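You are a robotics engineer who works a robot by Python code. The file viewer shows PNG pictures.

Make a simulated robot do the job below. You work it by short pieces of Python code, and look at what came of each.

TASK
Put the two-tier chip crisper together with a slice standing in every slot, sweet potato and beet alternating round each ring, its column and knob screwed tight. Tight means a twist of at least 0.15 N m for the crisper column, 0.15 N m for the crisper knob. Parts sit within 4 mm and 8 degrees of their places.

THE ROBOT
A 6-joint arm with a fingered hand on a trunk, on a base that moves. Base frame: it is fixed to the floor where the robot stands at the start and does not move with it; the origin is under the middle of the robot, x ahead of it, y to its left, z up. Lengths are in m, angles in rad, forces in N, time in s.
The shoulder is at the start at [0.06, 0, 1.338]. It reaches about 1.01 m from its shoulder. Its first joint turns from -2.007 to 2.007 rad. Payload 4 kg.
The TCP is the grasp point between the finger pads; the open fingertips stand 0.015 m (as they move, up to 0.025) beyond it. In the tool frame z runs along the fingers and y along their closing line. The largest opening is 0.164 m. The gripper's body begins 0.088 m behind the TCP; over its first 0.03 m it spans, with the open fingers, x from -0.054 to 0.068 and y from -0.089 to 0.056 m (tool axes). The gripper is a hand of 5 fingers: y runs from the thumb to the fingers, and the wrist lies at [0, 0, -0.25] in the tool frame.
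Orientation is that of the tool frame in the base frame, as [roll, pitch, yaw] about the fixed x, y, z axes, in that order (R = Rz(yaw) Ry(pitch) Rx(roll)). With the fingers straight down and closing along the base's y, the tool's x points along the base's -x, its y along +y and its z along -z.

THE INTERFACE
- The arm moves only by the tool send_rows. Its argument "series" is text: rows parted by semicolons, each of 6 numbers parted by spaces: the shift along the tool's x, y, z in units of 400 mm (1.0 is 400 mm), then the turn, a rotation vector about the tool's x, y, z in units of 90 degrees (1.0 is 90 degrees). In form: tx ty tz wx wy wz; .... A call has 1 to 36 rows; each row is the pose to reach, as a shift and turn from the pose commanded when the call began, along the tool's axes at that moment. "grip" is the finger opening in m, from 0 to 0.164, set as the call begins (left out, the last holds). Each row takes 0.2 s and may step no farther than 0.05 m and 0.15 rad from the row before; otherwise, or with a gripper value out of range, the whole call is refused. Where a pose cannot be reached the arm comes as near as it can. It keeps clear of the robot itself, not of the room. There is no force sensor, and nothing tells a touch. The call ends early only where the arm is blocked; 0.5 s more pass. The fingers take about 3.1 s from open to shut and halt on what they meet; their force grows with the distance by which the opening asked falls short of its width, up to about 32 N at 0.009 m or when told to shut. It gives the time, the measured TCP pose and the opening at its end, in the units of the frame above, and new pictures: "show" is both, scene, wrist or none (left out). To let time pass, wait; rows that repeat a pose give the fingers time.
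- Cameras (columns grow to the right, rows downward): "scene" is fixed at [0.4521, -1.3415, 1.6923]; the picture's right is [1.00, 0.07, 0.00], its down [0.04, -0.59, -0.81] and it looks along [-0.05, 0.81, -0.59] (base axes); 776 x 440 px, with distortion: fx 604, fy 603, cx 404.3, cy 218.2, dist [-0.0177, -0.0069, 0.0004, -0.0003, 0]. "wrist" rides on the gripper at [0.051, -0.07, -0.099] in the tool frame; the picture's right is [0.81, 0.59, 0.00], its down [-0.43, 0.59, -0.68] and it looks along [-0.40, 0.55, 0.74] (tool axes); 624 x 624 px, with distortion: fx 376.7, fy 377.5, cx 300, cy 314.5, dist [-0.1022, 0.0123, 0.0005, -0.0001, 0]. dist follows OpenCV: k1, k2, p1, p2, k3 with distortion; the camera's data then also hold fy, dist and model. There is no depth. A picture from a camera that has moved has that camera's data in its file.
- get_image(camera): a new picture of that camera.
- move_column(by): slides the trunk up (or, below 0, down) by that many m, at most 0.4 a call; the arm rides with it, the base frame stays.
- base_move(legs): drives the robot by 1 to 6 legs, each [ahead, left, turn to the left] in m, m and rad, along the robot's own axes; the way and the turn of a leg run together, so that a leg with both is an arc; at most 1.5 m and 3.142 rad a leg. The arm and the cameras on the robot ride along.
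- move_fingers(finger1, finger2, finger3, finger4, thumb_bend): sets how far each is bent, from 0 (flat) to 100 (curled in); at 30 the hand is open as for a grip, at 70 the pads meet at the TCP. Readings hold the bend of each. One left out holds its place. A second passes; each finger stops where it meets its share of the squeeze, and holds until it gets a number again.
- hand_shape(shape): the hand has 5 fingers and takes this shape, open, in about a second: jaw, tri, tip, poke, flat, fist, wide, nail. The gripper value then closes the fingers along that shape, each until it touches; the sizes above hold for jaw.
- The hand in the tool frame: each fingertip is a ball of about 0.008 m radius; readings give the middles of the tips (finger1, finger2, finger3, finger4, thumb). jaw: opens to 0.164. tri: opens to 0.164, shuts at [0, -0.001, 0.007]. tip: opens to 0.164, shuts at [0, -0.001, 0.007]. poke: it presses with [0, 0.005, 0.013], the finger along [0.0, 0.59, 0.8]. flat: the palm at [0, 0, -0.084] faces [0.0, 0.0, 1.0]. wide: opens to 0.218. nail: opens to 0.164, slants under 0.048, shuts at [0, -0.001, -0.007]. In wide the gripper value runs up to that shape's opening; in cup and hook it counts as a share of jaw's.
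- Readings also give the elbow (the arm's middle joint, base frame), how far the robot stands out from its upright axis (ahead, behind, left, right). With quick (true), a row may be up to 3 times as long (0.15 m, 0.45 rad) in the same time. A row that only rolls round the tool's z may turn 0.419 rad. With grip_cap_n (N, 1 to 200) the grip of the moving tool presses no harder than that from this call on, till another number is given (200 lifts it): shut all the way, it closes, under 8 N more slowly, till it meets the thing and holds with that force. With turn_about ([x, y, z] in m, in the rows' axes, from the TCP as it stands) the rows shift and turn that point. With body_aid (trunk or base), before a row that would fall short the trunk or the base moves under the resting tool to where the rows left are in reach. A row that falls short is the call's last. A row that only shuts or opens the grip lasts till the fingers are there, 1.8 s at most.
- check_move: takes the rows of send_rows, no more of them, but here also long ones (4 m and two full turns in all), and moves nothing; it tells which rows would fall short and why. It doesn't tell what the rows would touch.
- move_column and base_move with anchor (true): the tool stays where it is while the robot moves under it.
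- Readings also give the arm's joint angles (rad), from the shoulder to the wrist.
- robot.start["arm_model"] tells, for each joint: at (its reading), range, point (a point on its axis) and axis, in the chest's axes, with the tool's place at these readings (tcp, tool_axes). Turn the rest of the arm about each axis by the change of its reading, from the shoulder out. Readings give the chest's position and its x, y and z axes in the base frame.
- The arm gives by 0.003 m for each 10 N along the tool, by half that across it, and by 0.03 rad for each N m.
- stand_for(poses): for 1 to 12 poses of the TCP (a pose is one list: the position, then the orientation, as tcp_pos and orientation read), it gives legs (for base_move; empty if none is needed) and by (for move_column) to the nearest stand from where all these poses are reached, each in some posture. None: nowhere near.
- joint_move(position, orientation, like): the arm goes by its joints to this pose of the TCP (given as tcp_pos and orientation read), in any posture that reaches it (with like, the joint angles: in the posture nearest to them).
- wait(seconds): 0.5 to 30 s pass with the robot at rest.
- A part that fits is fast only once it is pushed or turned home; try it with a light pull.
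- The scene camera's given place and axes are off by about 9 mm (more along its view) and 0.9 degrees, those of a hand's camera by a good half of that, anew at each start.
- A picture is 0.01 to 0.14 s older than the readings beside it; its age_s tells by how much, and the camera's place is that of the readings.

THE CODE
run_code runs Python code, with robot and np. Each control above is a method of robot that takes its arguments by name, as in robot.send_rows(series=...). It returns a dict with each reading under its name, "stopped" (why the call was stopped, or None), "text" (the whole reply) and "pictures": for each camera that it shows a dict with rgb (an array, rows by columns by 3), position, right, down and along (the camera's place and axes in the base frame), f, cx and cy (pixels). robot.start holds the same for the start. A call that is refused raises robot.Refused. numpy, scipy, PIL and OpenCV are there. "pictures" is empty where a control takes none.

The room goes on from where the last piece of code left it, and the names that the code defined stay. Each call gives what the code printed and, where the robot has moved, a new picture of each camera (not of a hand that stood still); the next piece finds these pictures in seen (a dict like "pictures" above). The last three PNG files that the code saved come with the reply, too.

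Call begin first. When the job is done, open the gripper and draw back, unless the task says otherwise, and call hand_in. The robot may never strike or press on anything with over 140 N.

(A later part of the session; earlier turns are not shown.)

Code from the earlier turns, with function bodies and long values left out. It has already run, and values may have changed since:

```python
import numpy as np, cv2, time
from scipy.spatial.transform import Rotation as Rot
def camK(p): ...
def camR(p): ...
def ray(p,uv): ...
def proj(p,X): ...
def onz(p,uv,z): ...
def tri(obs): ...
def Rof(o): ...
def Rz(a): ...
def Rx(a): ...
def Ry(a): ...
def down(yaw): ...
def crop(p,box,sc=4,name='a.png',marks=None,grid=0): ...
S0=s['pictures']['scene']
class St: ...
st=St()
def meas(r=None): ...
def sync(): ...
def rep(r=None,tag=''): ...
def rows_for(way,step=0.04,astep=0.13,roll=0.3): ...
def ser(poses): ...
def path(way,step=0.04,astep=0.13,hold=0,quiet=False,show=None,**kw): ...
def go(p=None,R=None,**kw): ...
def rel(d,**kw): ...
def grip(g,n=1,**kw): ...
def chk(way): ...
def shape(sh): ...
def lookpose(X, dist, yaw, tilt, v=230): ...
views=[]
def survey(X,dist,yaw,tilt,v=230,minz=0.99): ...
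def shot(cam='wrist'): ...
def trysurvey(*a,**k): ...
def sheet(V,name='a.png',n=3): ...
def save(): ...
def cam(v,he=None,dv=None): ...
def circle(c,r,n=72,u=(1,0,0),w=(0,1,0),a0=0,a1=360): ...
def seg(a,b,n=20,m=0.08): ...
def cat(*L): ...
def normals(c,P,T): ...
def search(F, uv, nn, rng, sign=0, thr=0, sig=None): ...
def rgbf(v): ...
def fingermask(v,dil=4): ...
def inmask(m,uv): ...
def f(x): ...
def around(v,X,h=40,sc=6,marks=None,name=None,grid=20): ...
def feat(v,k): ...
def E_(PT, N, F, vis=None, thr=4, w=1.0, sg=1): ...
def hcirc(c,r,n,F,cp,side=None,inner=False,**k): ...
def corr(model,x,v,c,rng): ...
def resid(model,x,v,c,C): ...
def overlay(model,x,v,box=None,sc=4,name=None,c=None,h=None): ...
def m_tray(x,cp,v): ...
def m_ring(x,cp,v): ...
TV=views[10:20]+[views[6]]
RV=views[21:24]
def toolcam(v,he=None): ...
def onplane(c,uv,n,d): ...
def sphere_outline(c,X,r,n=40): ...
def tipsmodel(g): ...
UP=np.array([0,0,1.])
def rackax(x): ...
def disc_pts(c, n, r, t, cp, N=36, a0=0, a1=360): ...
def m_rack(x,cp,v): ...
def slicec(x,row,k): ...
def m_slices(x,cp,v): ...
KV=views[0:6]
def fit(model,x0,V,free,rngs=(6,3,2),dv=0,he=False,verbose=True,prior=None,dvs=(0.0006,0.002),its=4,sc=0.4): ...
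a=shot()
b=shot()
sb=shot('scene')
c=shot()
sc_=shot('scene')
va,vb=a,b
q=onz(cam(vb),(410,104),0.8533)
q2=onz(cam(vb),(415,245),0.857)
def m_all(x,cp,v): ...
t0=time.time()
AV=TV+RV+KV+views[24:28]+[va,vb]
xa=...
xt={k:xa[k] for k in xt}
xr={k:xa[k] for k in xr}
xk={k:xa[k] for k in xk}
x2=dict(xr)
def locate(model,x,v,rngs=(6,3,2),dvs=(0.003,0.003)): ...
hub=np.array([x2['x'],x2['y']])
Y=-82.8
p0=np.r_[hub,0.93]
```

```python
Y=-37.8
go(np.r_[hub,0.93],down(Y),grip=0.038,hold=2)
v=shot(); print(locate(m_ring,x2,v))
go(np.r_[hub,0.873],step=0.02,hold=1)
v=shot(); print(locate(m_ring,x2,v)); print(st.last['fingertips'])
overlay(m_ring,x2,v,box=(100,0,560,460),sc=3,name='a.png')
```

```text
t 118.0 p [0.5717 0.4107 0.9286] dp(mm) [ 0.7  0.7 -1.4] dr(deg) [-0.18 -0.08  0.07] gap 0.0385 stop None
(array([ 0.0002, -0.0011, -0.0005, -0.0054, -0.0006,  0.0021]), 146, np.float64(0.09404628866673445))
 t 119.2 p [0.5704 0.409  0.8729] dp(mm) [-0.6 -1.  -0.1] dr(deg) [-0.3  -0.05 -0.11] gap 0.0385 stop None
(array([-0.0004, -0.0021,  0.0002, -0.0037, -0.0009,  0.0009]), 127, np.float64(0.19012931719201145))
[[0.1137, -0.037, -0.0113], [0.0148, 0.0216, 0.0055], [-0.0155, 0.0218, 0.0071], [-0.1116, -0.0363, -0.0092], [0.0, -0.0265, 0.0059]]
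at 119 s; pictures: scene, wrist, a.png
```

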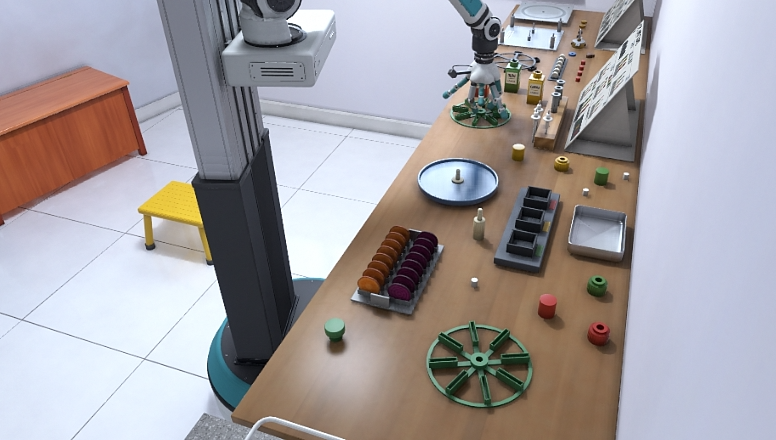

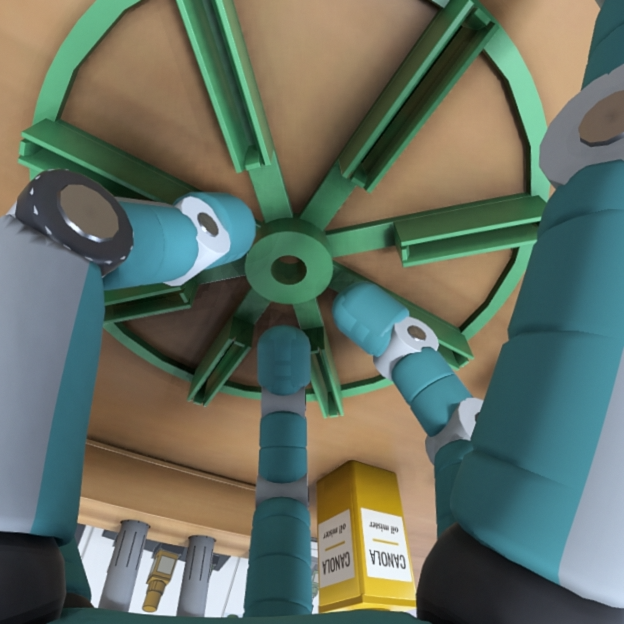

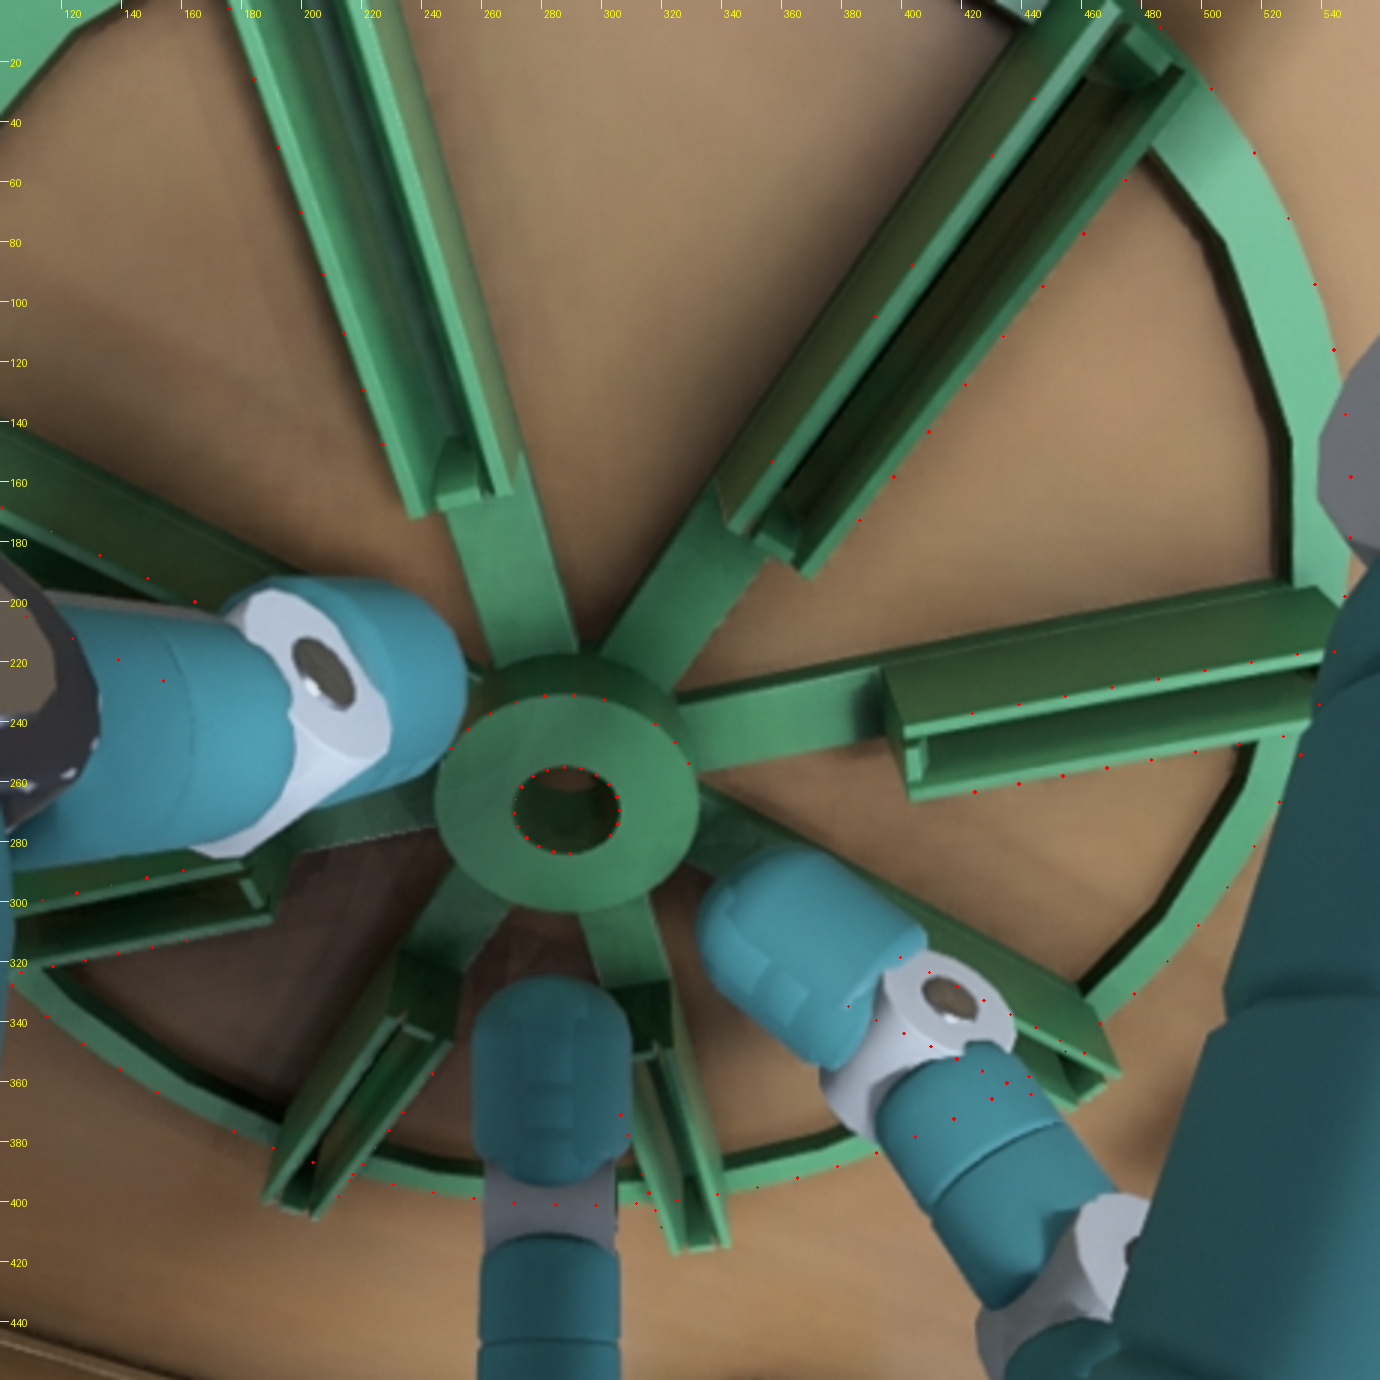

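```python
go(np.r_[hub+[0.0002,0.0015],0.858],step=0.006,hold=1)
v=shot(); print(locate(m_ring,x2,v)); print(st.last['fingertips'])
r=grip(0.02,n=4,grip_cap_n=12); print(r['fingertips'],r['bend'])
v=shot(); print(locate(m_ring,x2,v))
```

```text
t 120.4 p [0.573  0.4107 0.8588] dp(mm) [ 1.8 -0.8  0.8] dr(deg) [-0.18 -0.08 -0.16] gap 0.0385 stop None
(array([-0.0001, -0.0029,  0.0013, -0.0026, -0.0025,  0.0079]), 121, np.float64(0.24463500818490902))
[[0.1137, -0.037, -0.0113], [0.015, 0.0213, 0.0066], [-0.0162, 0.0215, 0.0058], [-0.1116, -0.0363, -0.0092], [0.0, -0.0265, 0.0059]]
 t 121.7 p [0.5729 0.4109 0.8583] dp(mm) [ 1.7 -0.6  0.3] dr(deg) [-0.11  0.01 -0.16] gap 0.0285 stop None
[[0.1059, -0.0344, -0.0047], [0.0121, 0.0161, 0.0059], [-0.0127, 0.0173, 0.0065], [-0.1038, -0.0342, -0.0024], [-0.0002, -0.0205, 0.0058]] [12.0, 64.0, 64.0, 14.0, 63.0]
(array([-0.0005, -0.0012,  0.0007, -0.0032, -0.0013,  0.0049]), 111, np.float64(0.21393680574302726))
at 122 s; pictures: scene, wrist
```

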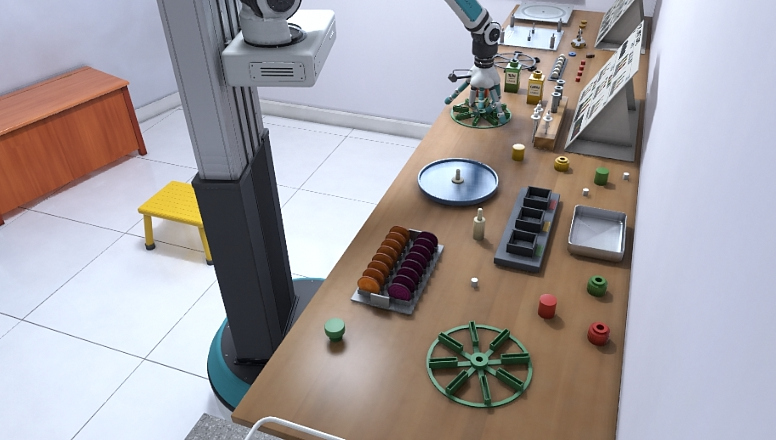

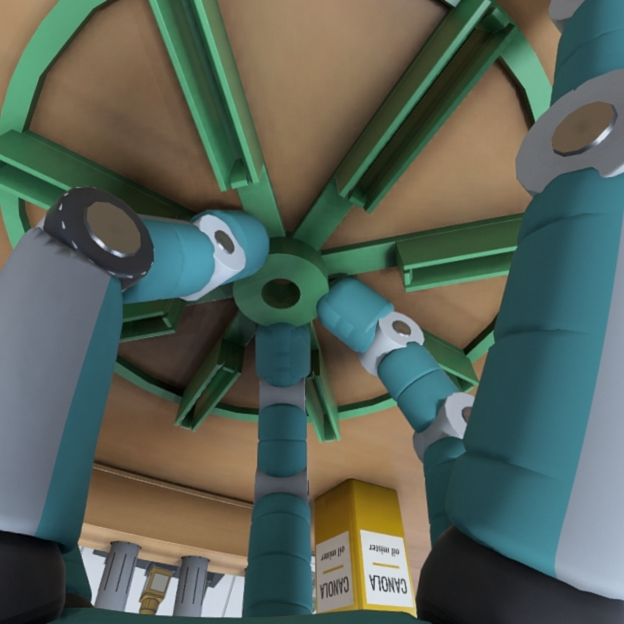

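```python
rel((0,0,0.012),step=0.004); rel((0,0,0.02),step=0.01,hold=1)
def ring_inhand(v,xi=None):
    # ring pose in the commanded world frame of this view (no dv)
    q=dict(v); q['dv']=np.zeros(6)
    x=dict(xi); x.setdefault('al',0.); x.setdefault('be',0.)
    x=fit(m_ring,x,[q],['x','y','z','a','al','be'],rngs=(8,4,2))
    return x,q
v=shot(); xi=dict(x2); xi.update(x=st.p[0],y=st.p[1],z=st.p[2]-0.0187)
xi,q=ring_inhand(v,xi); print(np.array([xi['x'],xi['y'],xi['z']])-st.p, st.last['fingertips'])
overlay(m_ring,xi,q,box=(0,0,560,460),sc=2.5,name='a.png')
```

```text
t 122.9 p [0.5723 0.4116 0.8702] dp(mm) [1.1 0.1 0.2] dr(deg) [-0.22 -0.04 -0.16] gap 0.0281 stop None
 t 123.7 p [0.5705 0.4118 0.8887] dp(mm) [-0.7  0.3 -1.3] dr(deg) [-0.34 -0.1  -0.11] gap 0.0281 stop None
{'x': 0.57204, 'y': 0.41135, 'z': 0.8708, 'a': -15.73336, 'al': -0.6642, 'be': 0.21275}
 n,mad [(100, 0.24)]
[ 0.0008 -0.0001 -0.0192] [[0.0938, -0.0296, 0.0031], [0.0121, 0.0169, 0.0058], [-0.0131, 0.016, 0.0064], [-0.0919, -0.031, 0.0034], [-0.0002, -0.0205, 0.0058]]
at 124 s; pictures: scene, wrist, a.png
```

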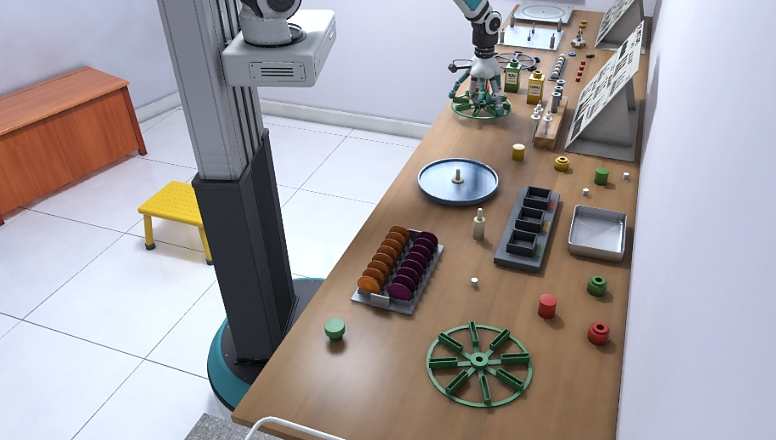

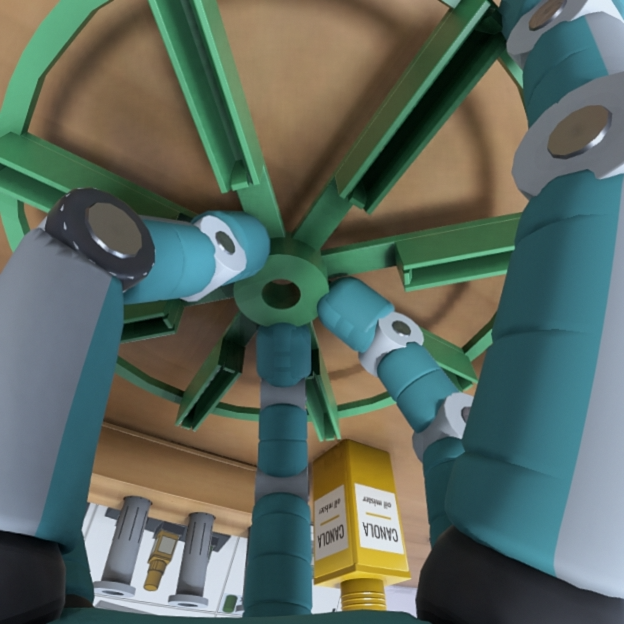

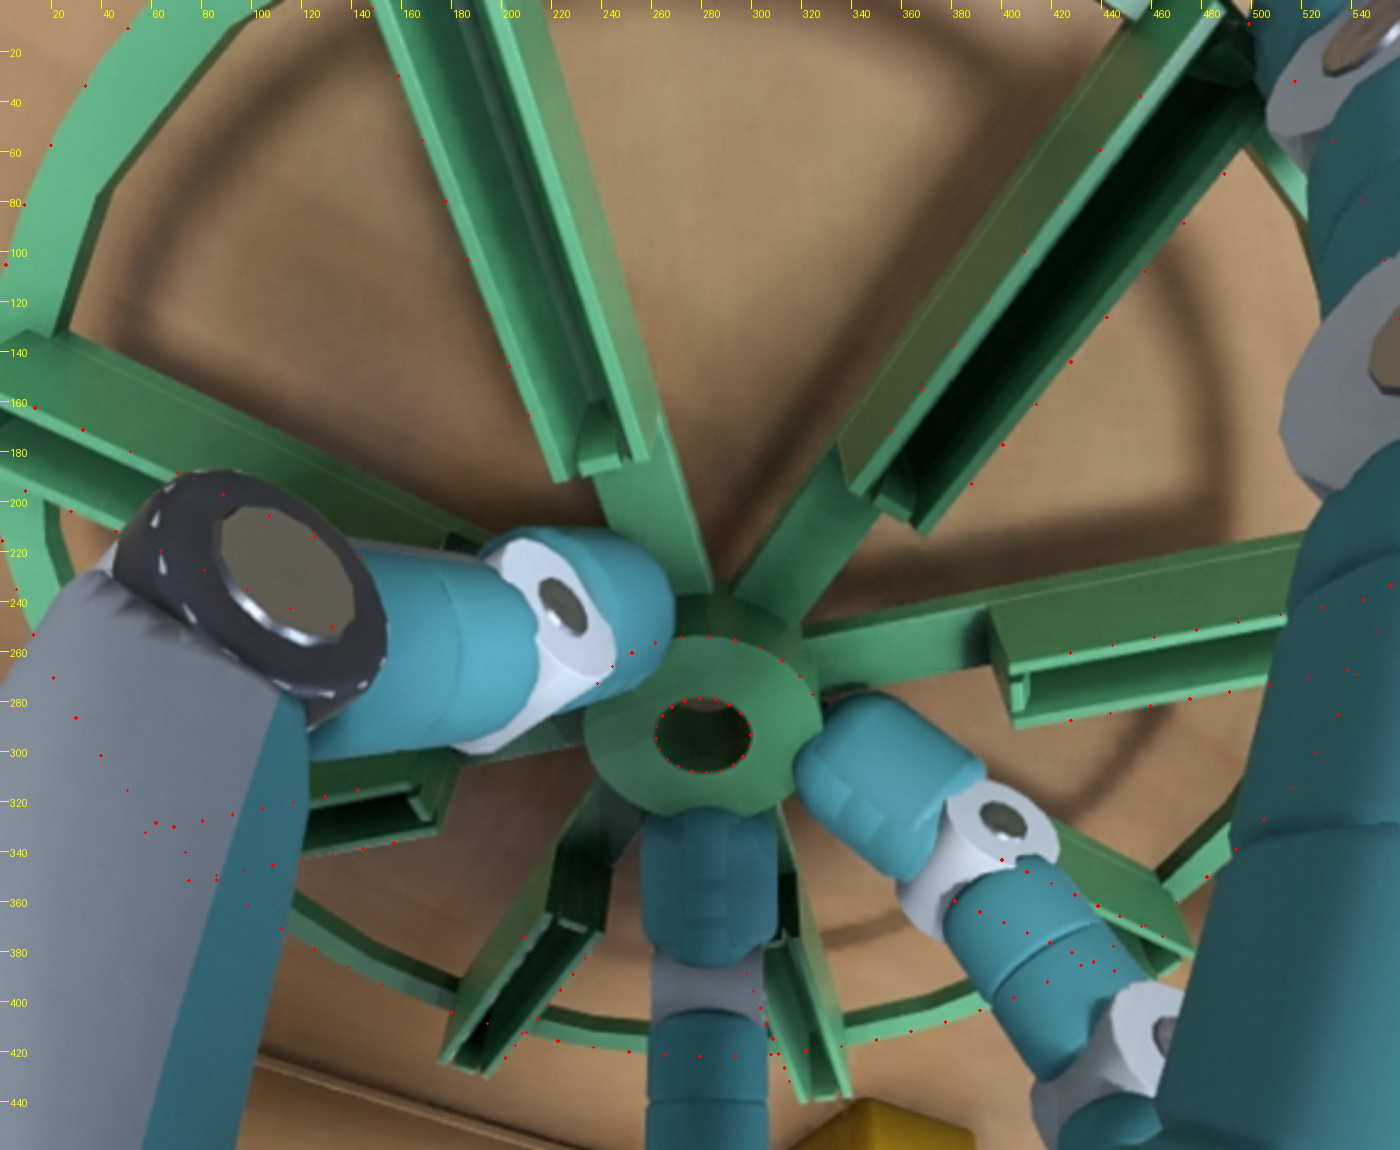

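```python
for i in range(3):
    r=robot.wait(seconds=1); st.last=r; print(r['bend'],r['fingertips'],r['finger_gap'])
v=shot(); xi,q=ring_inhand(v,xi); print(np.array([xi['x'],xi['y'],xi['z']])-st.p)
```

```text
[24.0, 64.0, 64.0, 24.0, 63.0] [[0.0938, -0.0296, 0.0031], [0.0121, 0.0169, 0.0058], [-0.0131, 0.016, 0.0064], [-0.0919, -0.031, 0.0034], [-0.0002, -0.0205, 0.0058]] 0.0281
[24.0, 64.0, 64.0, 25.0, 63.0] [[0.0938, -0.0296, 0.0031], [0.0121, 0.0169, 0.0058], [-0.0131, 0.016, 0.0064], [-0.0919, -0.031, 0.0034], [-0.0002, -0.0205, 0.0058]] 0.028
[24.0, 64.0, 64.0, 25.0, 63.0] [[0.0938, -0.0296, 0.0031], [0.0121, 0.0169, 0.0058], [-0.0131, 0.016, 0.0064], [-0.0919, -0.031, 0.0034], [-0.0002, -0.0205, 0.0058]] 0.028
{'x': 0.5722, 'y': 0.41131, 'z': 0.87094, 'a': -16.0899, 'al': 0.0619, 'be': -0.19423}
 n,mad [(99, 0.23)]
[ 0.001  -0.0002 -0.0191]
at 127 s; pictures: scene, wrist
```

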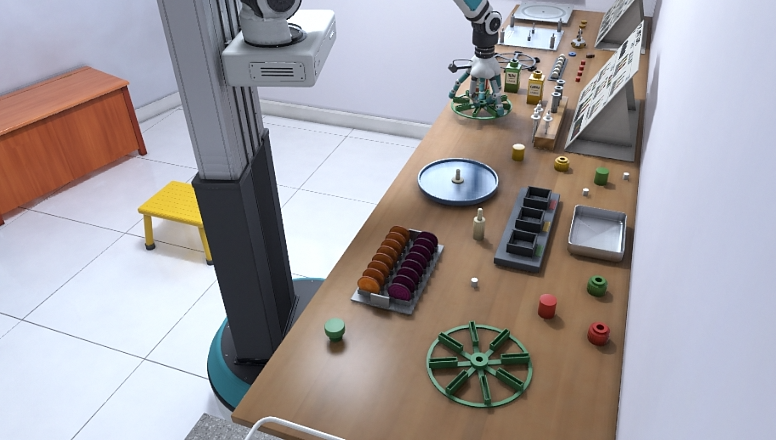

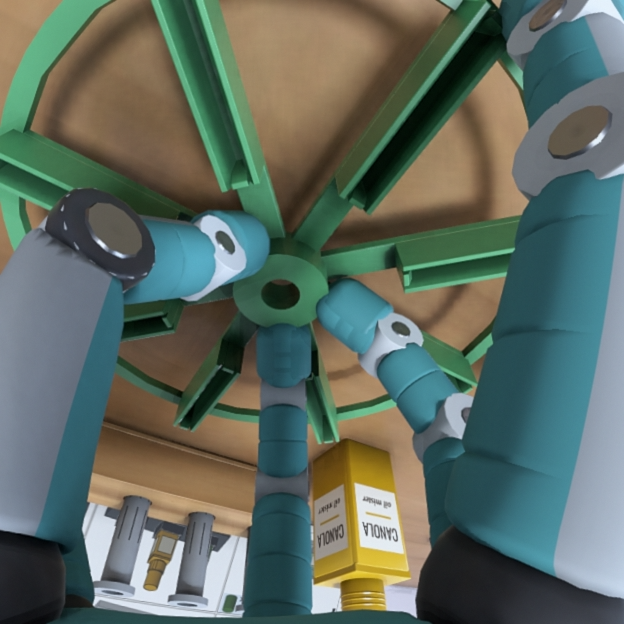

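```python
T=np.array([xt['tx'],xt['ty']])
off=np.array([xi['x'],xi['y'],xi['z']])-st.p
path([(np.r_[st.p[:2],0.96],st.R),(np.r_[T-off[:2],0.96],st.R)],step=0.025)
go(np.r_[T-off[:2],0.915],step=0.015,hold=1)
v=shot()
xi.update(zip('xyz',st.p+off)); xi,q=ring_inhand(v,xi); off=np.array([xi['x'],xi['y'],xi['z']])-st.p; print(off,st.last['bend'])
def greenmask(v,dil=3):
    x=v['rgb'].astype(float); m=(x[...,1]>x[...,0]*1.15+3)&(x[...,1]>x[...,2]*1.08+2)
    return cv2.dilate(m.astype(np.uint8),np.ones((2*dil+1,2*dil+1)))>0
def maskgreen(v):
    q=dict(v); q['_F']=dict(v.get('_F',{})); q['_F']['mask']=fingermask(v)|greenmask(v); return q
w=maskgreen(v); print(locate(m_tray,xt,w))
overlay(m_tray,xt,w,box=(0,0,560,460),sc=2.5,name='a.png')
```

```text
t 131.2 p [ 0.4958 -0.0041  0.9577] dp(mm) [ 1.1 -0.5 -2.3] dr(deg) [ 0.03 -0.02 -0.11] gap 0.028 stop None
 t 132.2 p [ 0.4963 -0.0054  0.9157] dp(mm) [ 1.6 -1.8  0.7] dr(deg) [-0.03  0.02 -0.11] gap 0.0279 stop None
{'x': 0.49559, 'y': -0.00363, 'z': 0.89589, 'a': -15.59028, 'al': 0.25149, 'be': -0.38455}
 n,mad [(81, 0.22)]
[ 0.0009 -0.0001 -0.0191] [24.0, 64.0, 64.0, 26.0, 63.0]
(array([ 0.0005, -0.0003,  0.001 , -0.0033, -0.0004, -0.    ]), 18, np.float64(0.03696121323580513))
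at 132 s; pictures: scene, wrist, a.png
```

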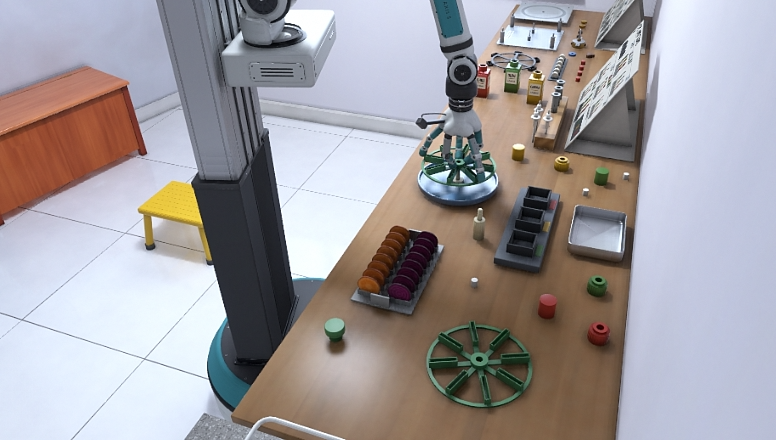

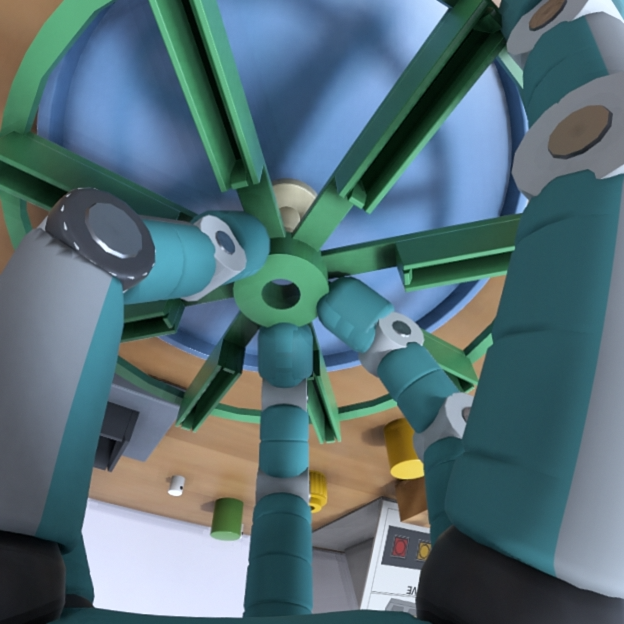

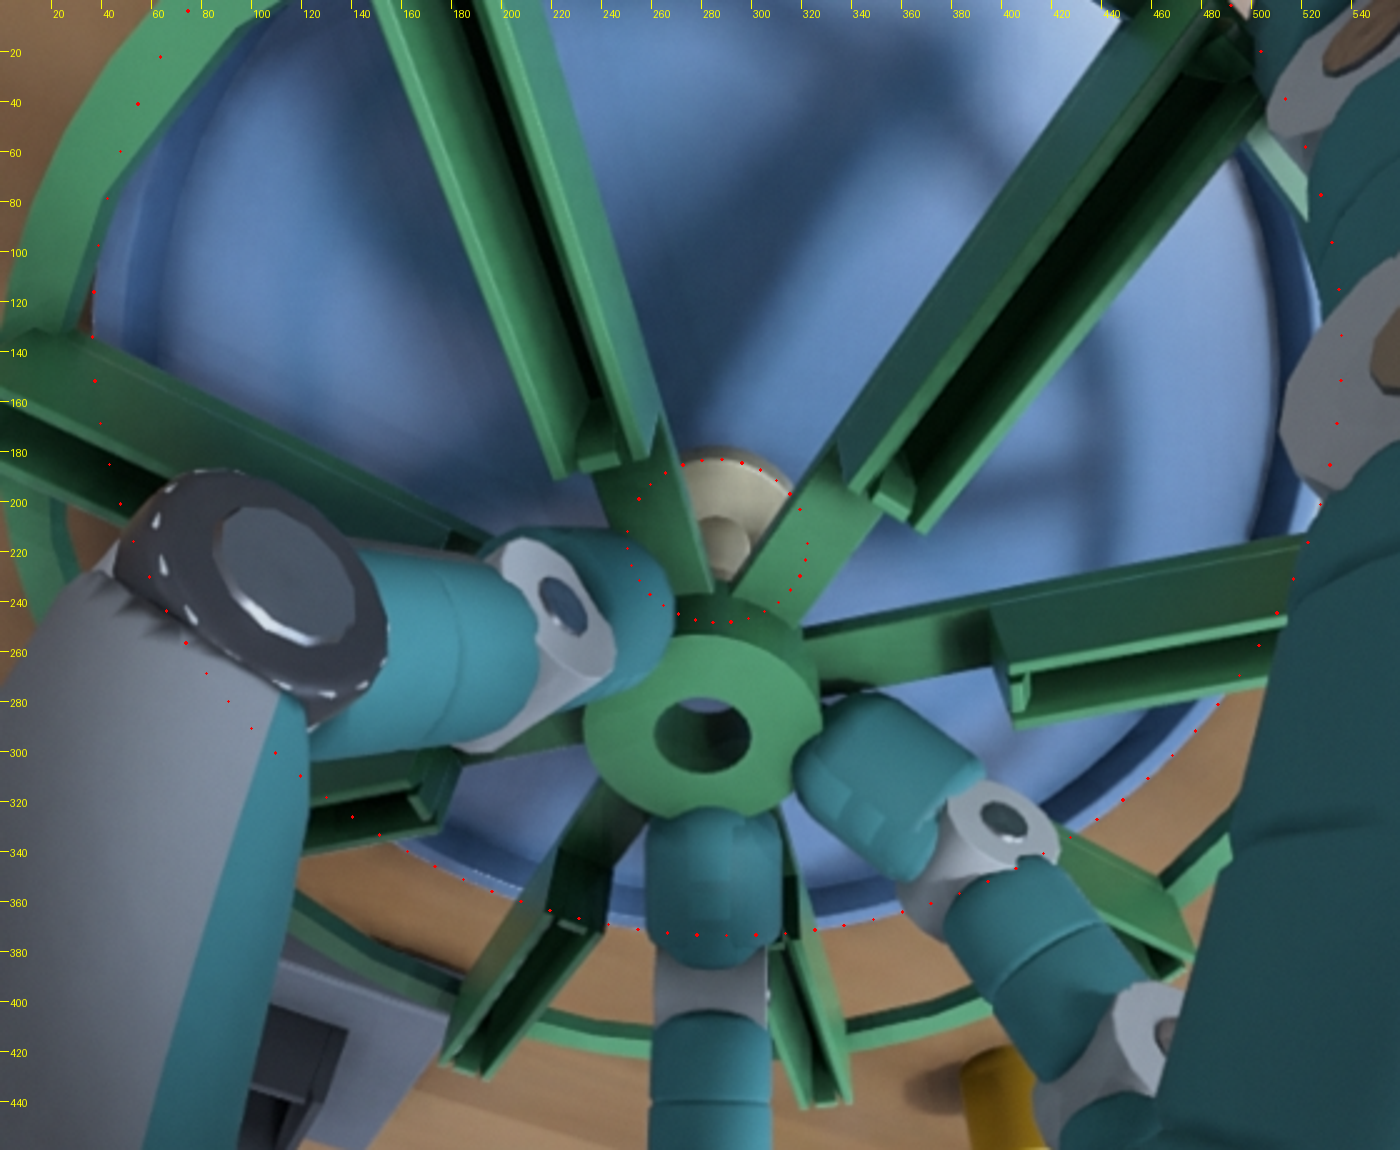

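```python
def sides(c,r,z0,z1,cp,n=8,ax=UP):
    d=cp-c; d=d-ax*(d@ax); L=np.linalg.norm(d); d/=L; e=np.cross(ax,d); out=[]
    ca=min(r/L,0.999); sa=np.sqrt(1-ca*ca)
    for s_ in (1,-1):
        N=d*ca+e*sa*s_; out.append((seg(c+N*r+ax*z0,c+N*r+ax*z1,n),N))
    return out
def m_stud(x,cp,v):
    c=np.array([xt['tx'],xt['ty'],0])
    L=[hcirc(c+UP*x['sz'],x['rt'],24,'rgb',cp,None,thr=8,sg=0)]
    for PT,N in sides(c,x['rs'],0.868,0.880,cp): L.append(E_(PT,N,'rgb',thr=8,sg=0))
    return L
xs=fit(m_stud,dict(sz=.884,rt=.004,rs=.0055),[views[i] for i in (6,17,10,11,13,14)],['sz','rt','rs'],rngs=(2,1.5))
dv=w['dv']
go(np.r_[T-off[:2]-dv[:2]*0.7,0.8975],step=0.004,hold=1)
v=shot()
xi.update(zip('xyz',st.p+off)); xi,q=ring_inhand(v,xi); print(np.array([xi['x'],xi['y'],xi['z']])-st.p,st.last['bend'])
```

```text
{'sz': 0.88581, 'rt': 0.00406, 'rs': 0.00545}
 n,mad [(40, 0.28), (34, 0.18), (39, 0.25), (30, 0.19), (36, 0.27), (38, 0.13)]
 t 133.5 p [ 0.4958 -0.0027  0.8978] dp(mm) [1.3 0.7 0.3] dr(deg) [-0.23  0.04 -0.16] gap 0.028 stop None
{'x': 0.49534, 'y': -0.00353, 'z': 0.87825, 'a': -15.70057, 'al': -0.0981, 'be': -0.09055}
 n,mad [(81, 0.22)]
[ 0.0009 -0.0001 -0.0193] [24.0, 64.0, 64.0, 26.0, 63.0]
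at 134 s; pictures: scene, wrist
```

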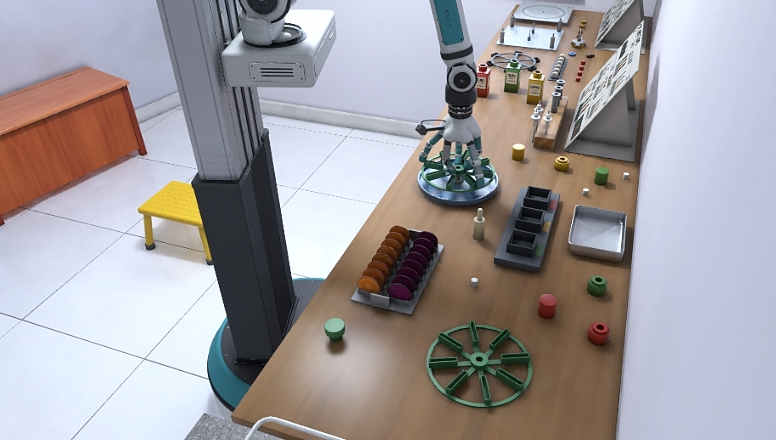

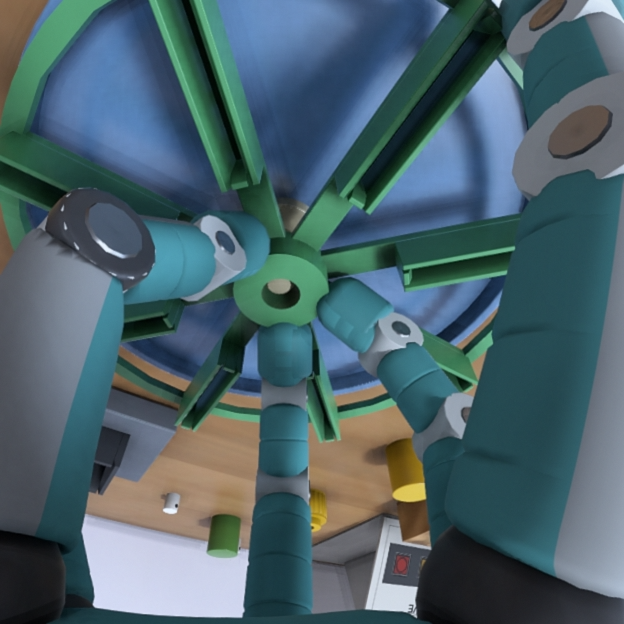

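```python
go(np.r_[T-off[:2],0.8762],step=0.004,hold=1)
v=shot(); xi.update(zip('xyz',st.p+off)); xi,q=ring_inhand(v,xi); print(np.array([xi['x'],xi['y'],xi['z']])-st.p,st.last['bend'])
r=grip(0.037,n=3); print(r['bend'])
rel((0,0,0.03),step=0.008); rel((0,0,0.05),hold=1)
v=shot(); xl=dict(xi); xl.update(x=T[0],y=T[1],z=0.8565)
xl,q=ring_inhand(v,xl); print(st.last['bend'])
```

```text
t 135.0 p [ 0.496  -0.0033  0.8765] dp(mm) [1.2 0.4 0.3] dr(deg) [-0.14 -0.03 -0.16] gap 0.0281 stop None
{'x': 0.49546, 'y': -0.00401, 'z': 0.8572, 'a': -15.73695, 'al': 0.17503, 'be': -0.05965}
 n,mad [(60, 0.21)]
[ 0.0006 -0.0003 -0.019 ] [24.0, 64.0, 64.0, 26.0, 63.0]
 t 136.7 p [ 0.4964 -0.0029  0.8761] dp(mm) [ 1.6  0.8 -0.1] dr(deg) [-0.14 -0.03 -0.16] gap 0.0393 stop None
[24.0, 62.0, 62.0, 26.0, 61.0]
 t 137.8 p [ 0.4939 -0.0031  0.9065] dp(mm) [-0.9  0.6  0.3] dr(deg) [-0.21 -0.12 -0.16] gap 0.0369 stop None
 t 138.7 p [ 0.4962 -0.0025  0.9568] dp(mm) [1.4 1.2 0.6] dr(deg) [-0.21 -0.12 -0.16] gap 0.0369 stop None
{'x': 0.49498, 'y': -0.00446, 'z': 0.85702, 'a': -15.78404, 'al': 0.3262, 'be': 0.09787}
 n,mad [(119, 0.12)]
[0.0, 61.0, 61.0, 0.0, 61.0]
at 139 s; pictures: scene, wrist
```

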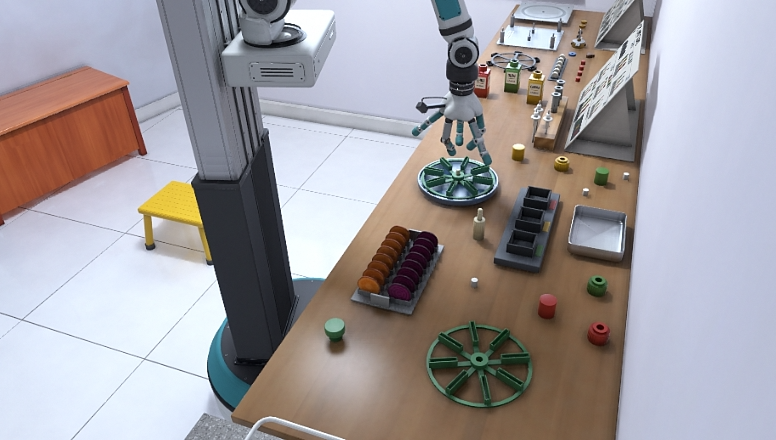

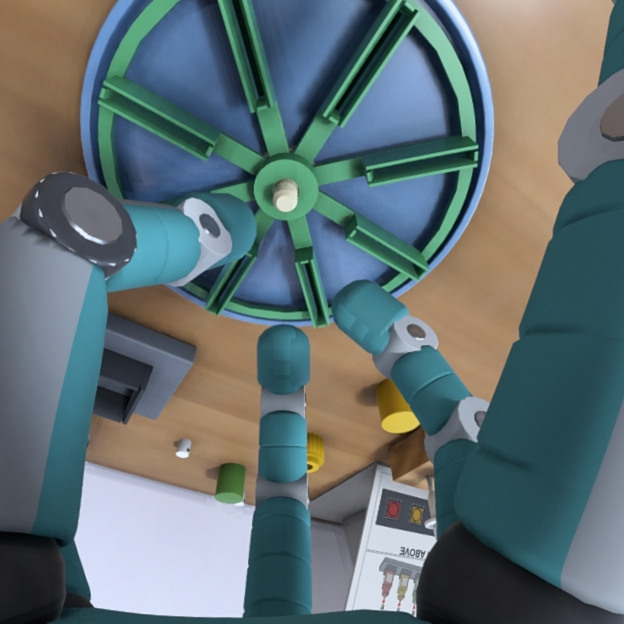

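```python
rel((0,-0.05,0.08))
def pf(r): print(r['time_s'],r['bend'],r['finger_gap'],np.round(np.array(r['fingertips'])*1000).astype(int).tolist())
for sh in ('tri','tip'):
    shape(sh); grip(0.012,n=3,quiet=True); pf(st.last)
    pf(grip(0.0,n=2,grip_cap_n=6,quiet=True))
    for i in range(4): pf(robot.wait(seconds=1.0))
    pf(grip(0.012,n=2,quiet=True))
    for i in range(2): pf(robot.wait(seconds=1.0))
```

```text
t 139.8 p [ 0.4952 -0.0535  1.0372] dp(mm) [0.4 0.2 1. ] dr(deg) [-0.14 -0.03 -0.16] gap 0.0369 stop None
144.0 [0.0, 67.0, 67.0, 8.0, 67.0] 0.0125 [[112, -36, -9], [8, 11, 6], [-9, 12, 6], [-109, -36, -7], [1, -15, 6]]
145.3 [14.0, 67.0, 67.0, 14.0, 70.0] 0.0 [[102, -33, -2], [6, 3, 10], [-6, 2, 10], [-102, -34, -2], [0, -7, 8]]
146.3 [18.0, 67.0, 67.0, 18.0, 70.0] 0.0 [[98, -32, 1], [6, 3, 10], [-6, 2, 10], [-97, -33, 1], [0, -7, 8]]
147.3 [27.0, 67.0, 67.0, 18.0, 70.0] 0.0 [[89, -29, 5], [6, 3, 10], [-6, 2, 10], [-97, -33, 1], [0, -7, 8]]
148.3 [27.0, 67.0, 67.0, 18.0, 70.0] 0.0 [[89, -29, 5], [6, 3, 10], [-6, 2, 10], [-97, -33, 1], [0, -7, 8]]
149.3 [27.0, 67.0, 67.0, 18.0, 70.0] 0.0 [[89, -29, 5], [6, 3, 10], [-6, 2, 10], [-97, -33, 1], [0, -7, 8]]
150.8 [0.0, 67.0, 67.0, 9.0, 67.0] 0.0125 [[111, -36, -9], [8, 11, 6], [-8, 11, 6], [-109, -35, -6], [0, -14, 7]]
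151.8 [0.0, 67.0, 67.0, 4.0, 67.0] 0.0125 [[111, -36, -9], [8, 11, 6], [-8, 11, 6], [-110, -35, -8], [0, -14, 7]]
152.8 [0.0, 67.0, 67.0, 2.0, 67.0] 0.0125 [[111, -36, -9], [8, 11, 6], [-8, 11, 6], [-110, -35, -8], [0, -14, 7]]
157.6 [8.0, 67.0, 67.0, 0.0, 67.0] 0.0124 [[109, -35, -7], [8, 11, 8], [-8, 12, 7], [-112, -37, -10], [0, -14, 7]]
158.9 [14.0, 67.0, 69.0, 14.0, 70.0] 0.0 [[103, -33, -2], [6, 4, 11], [-7, 6, 8], [-102, -33, -2], [0, -5, 7]]
159.9 [21.0, 67.0, 69.0, 19.0, 70.0] 0.0 [[95, -32, 2], [6, 4, 11], [-7, 6, 8], [-98, -32, 1], [0, -5, 6]]
160.9 [17.0, 67.0, 69.0, 27.0, 70.0] 0.0 [[101, -32, 0], [6, 4, 11], [-7, 6, 8], [-89, -29, 6], [0, -5, 6]]
161.9 [17.0, 67.0, 69.0, 27.0, 70.0] 0.0 [[101, -32, 0], [6, 4, 11], [-7, 6, 8], [-89, -29, 6], [0, -5, 6]]
162.9 [17.0, 67.0, 69.0, 27.0, 70.0] 0.0 [[101, -32, 0], [6, 4, 11], [-7, 6, 8], [-89, -29, 6], [0, -5, 6]]
164.3 [0.0, 67.0, 67.0, 0.0, 67.0] 0.012 [[112, -36, -10], [9, 12, 6], [-8, 12, 7], [-112, -38, -11], [0, -14, 7]]
165.3 [0.0, 67.0, 67.0, 0.0, 67.0] 0.012 [[113, -38, -12], [9, 12, 6], [-8, 12, 7], [-112, -38, -11], [0, -14, 7]]
166.3 [0.0, 67.0, 67.0, 0.0, 67.0] 0.012 [[113, -38, -12], [9, 12, 6], [-8, 12, 7], [-112, -38, -11], [0, -14, 7]]
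at 166 s; pictures: scene, wrist
```

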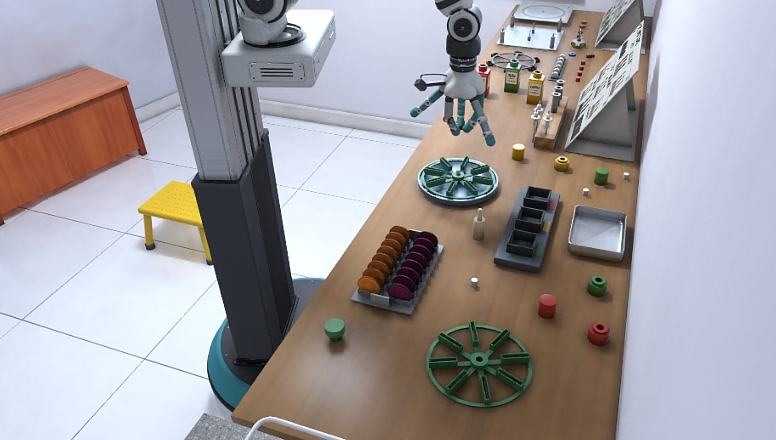

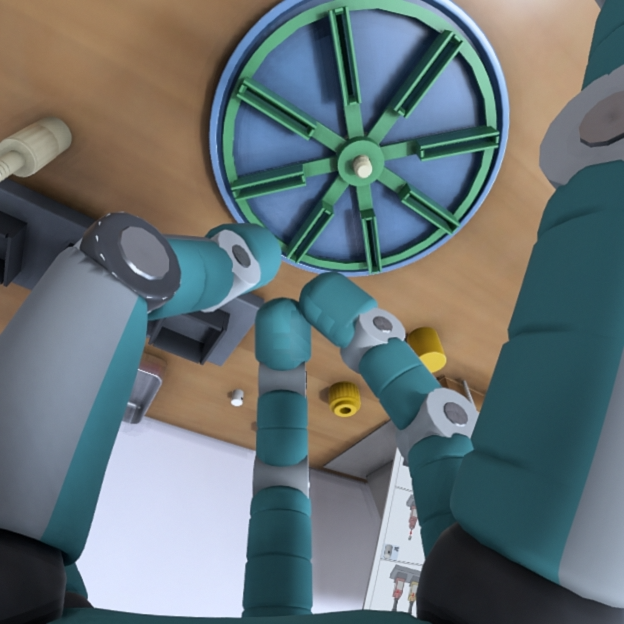

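```python
shape('tri'); pf(grip(0.012,n=3,quiet=True))
pf(grip(0.0,n=2,grip_cap_n=6,quiet=True)); pf(robot.wait(seconds=2))
pf(robot.move_fingers(finger1=0,finger4=0))
for i in range(3): pf(robot.wait(seconds=1.0))
pf(rel((0,0,0.005),quiet=True))
pf(grip(0.012,n=3,quiet=True)); pf(robot.wait(seconds=1.0))
pf(robot.move_fingers(finger1=0,finger2=70,finger3=70,finger4=0,thumb_bend=70))
for i in range(3): pf(robot.wait(seconds=1.0))
pf(grip(0.012,n=3,quiet=True)); pf(robot.wait(seconds=1.0))
```

```text
171.3 [0.0, 67.0, 67.0, 0.0, 67.0] 0.0126 [[112, -36, -10], [8, 11, 6], [-8, 12, 6], [-112, -38, -11], [0, -14, 7]]
172.6 [14.0, 68.0, 68.0, 11.0, 70.0] 0.0 [[102, -33, -2], [6, 5, 10], [-6, 5, 10], [-106, -35, -6], [0, -4, 7]]
174.6 [28.0, 68.0, 68.0, 27.0, 70.0] 0.0 [[89, -29, 5], [6, 5, 10], [-6, 6, 9], [-89, -29, 5], [0, -4, 6]]
175.9 [17.0, 68.0, 68.0, 18.0, 70.0] 0.0903 [[101, -33, -1], [6, 5, 10], [-6, 6, 9], [-99, -32, 0], [0, -4, 6]]
176.9 [8.0, 68.0, 68.0, 10.0, 70.0] 0.1007 [[110, -36, -10], [6, 5, 10], [-6, 6, 9], [-108, -35, -9], [0, -4, 6]]
177.9 [6.0, 68.0, 68.0, 2.0, 70.0] 0.1016 [[110, -36, -10], [6, 5, 10], [-6, 6, 9], [-111, -37, -11], [0, -4, 6]]
178.9 [6.0, 68.0, 68.0, 2.0, 70.0] 0.1016 [[110, -36, -10], [6, 5, 10], [-6, 6, 9], [-111, -37, -11], [0, -4, 6]]
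179.5 [6.0, 68.0, 68.0, 2.0, 70.0] 0.1016 [[110, -36, -10], [6, 5, 10], [-6, 6, 9], [-111, -37, -11], [0, -4, 6]]
180.7 [0.0, 67.0, 68.0, 2.0, 67.0] 0.0121 [[112, -36, -10], [9, 12, 7], [-9, 12, 6], [-110, -36, -8], [0, -14, 7]]
181.7 [0.0, 67.0, 68.0, 0.0, 67.0] 0.0121 [[112, -36, -10], [9, 12, 7], [-9, 12, 6], [-110, -36, -8], [0, -14, 7]]
183.0 [0.0, 68.0, 68.0, 0.0, 70.0] 0.1017 [[112, -36, -10], [7, 9, 8], [-7, 8, 8], [-113, -37, -12], [0, -8, 7]]
184.0 [0.0, 68.0, 69.0, 0.0, 70.0] 0.1017 [[112, -36, -10], [6, 7, 8], [-6, 7, 7], [-114, -37, -13], [0, -8, 7]]
185.0 [0.0, 68.0, 69.0, 0.0, 70.0] 0.1017 [[112, -36, -10], [6, 7, 8], [-6, 7, 7], [-114, -37, -13], [0, -8, 7]]
186.0 [0.0, 68.0, 69.0, 0.0, 70.0] 0.1017 [[112, -36, -10], [6, 7, 8], [-6, 7, 7], [-114, -37, -13], [0, -8, 7]]
186.6 [0.0, 67.0, 68.0, 0.0, 67.0] 0.012 [[112, -36, -10], [8, 11, 8], [-8, 10, 6], [-113, -37, -11], [0, -15, 6]]
187.6 [0.0, 67.0, 67.0, 0.0, 67.0] 0.0118 [[112, -36, -10], [8, 11, 8], [-8, 11, 7], [-113, -37, -11], [0, -15, 6]]
at 188 s; pictures: scene, wrist
```

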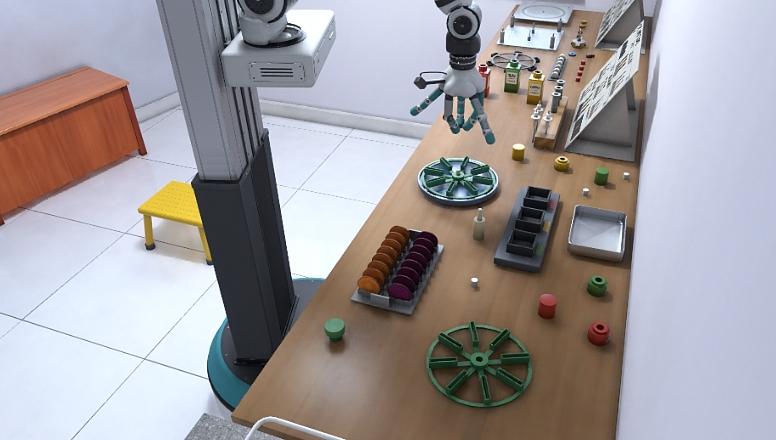

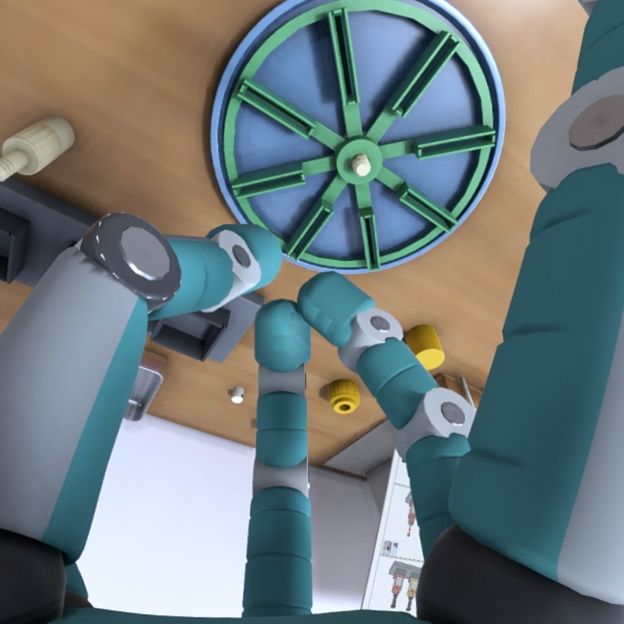

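```python
def m_col(x,cp,v):
    c=np.array([x['x'],x['y'],x['z']]); ax=Rot.from_rotvec([x.get('al',0),x.get('be',0),0],degrees=True).apply(UP)
    u=np.cross([0,1,0],ax);u/=np.linalg.norm(u);w=np.cross(ax,u)
    def ring_(h,r,n,side,F='rgb',**k):
        P,T=circle(c+ax*h,r,n,u,w); N=(P-c-ax*h)/r; d=((cp-P)*N).sum(1)/np.linalg.norm(cp-P,axis=1)
        return E_((P,T),N,F,None if side is None else d<0 if side=='far' else d>0.1,thr=6,sg=0,**k)
    L=[ring_(x['H'],x['rt'],16,None),ring_(x['hb'],x['rb'],32,None),ring_(0,x['rb'],32,'near')]
    for PT,N in sides(c,x['rb'],0.002,x['hb']-0.002,cp,16,ax): L.append(E_(PT,N,'rgb',thr=6,sg=0))
    for PT,N in sides(c,x['rs'],x['hb']+0.012,x['H']-0.003,cp,6,ax): L.append(E_(PT,N,'rgb',thr=6,sg=0))
    return L
xc=dict(x=.5435,y=-.2278,z=.84,H=.079,hb=.051,rb=.012,rs=.0055,rt=.004)
CV=[views[i] for i in (7,8,9,6,12,16,17,0)]
xc=fit(m_col,xc,[views[i] for i in (6,12,16,17,0)],['x','y','H','hb','z'],rngs=(4,2))
xc=fit(m_col,xc,CV,['x','y','H','hb','z','rb','rs'],rngs=(3,2),dv=0.5)
for v,d in zip(CV,st.fit['D']): v['dv2']=d
sheet([overlay(m_col,xc,v,h=50,sc=5,c=cam(v,None,v['dv2'])) for v in CV[:6]],'a.png')
```

```text
{'x': 0.54346, 'y': -0.22815, 'H': 0.08208, 'hb': 0.05346, 'z': 0.83775}
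 n,mad [(86, 0.82), (96, 0.4), (98, 0.71), (96, 0.41), (90, 0.54)]
{'x': 0.54316, 'y': -0.22818, 'H': 0.08083, 'hb': 0.05135, 'z': 0.83928, 'rb': 0.01305, 'rs': 0.00565}
 n,mad [(97, 0.27), (96, 0.22), (98, 0.25), (95, 0.28), (98, 0.17), (101, 0.17), (95, 0.19), (97, 0.17)]
at 188 s; pictures: a.png
```

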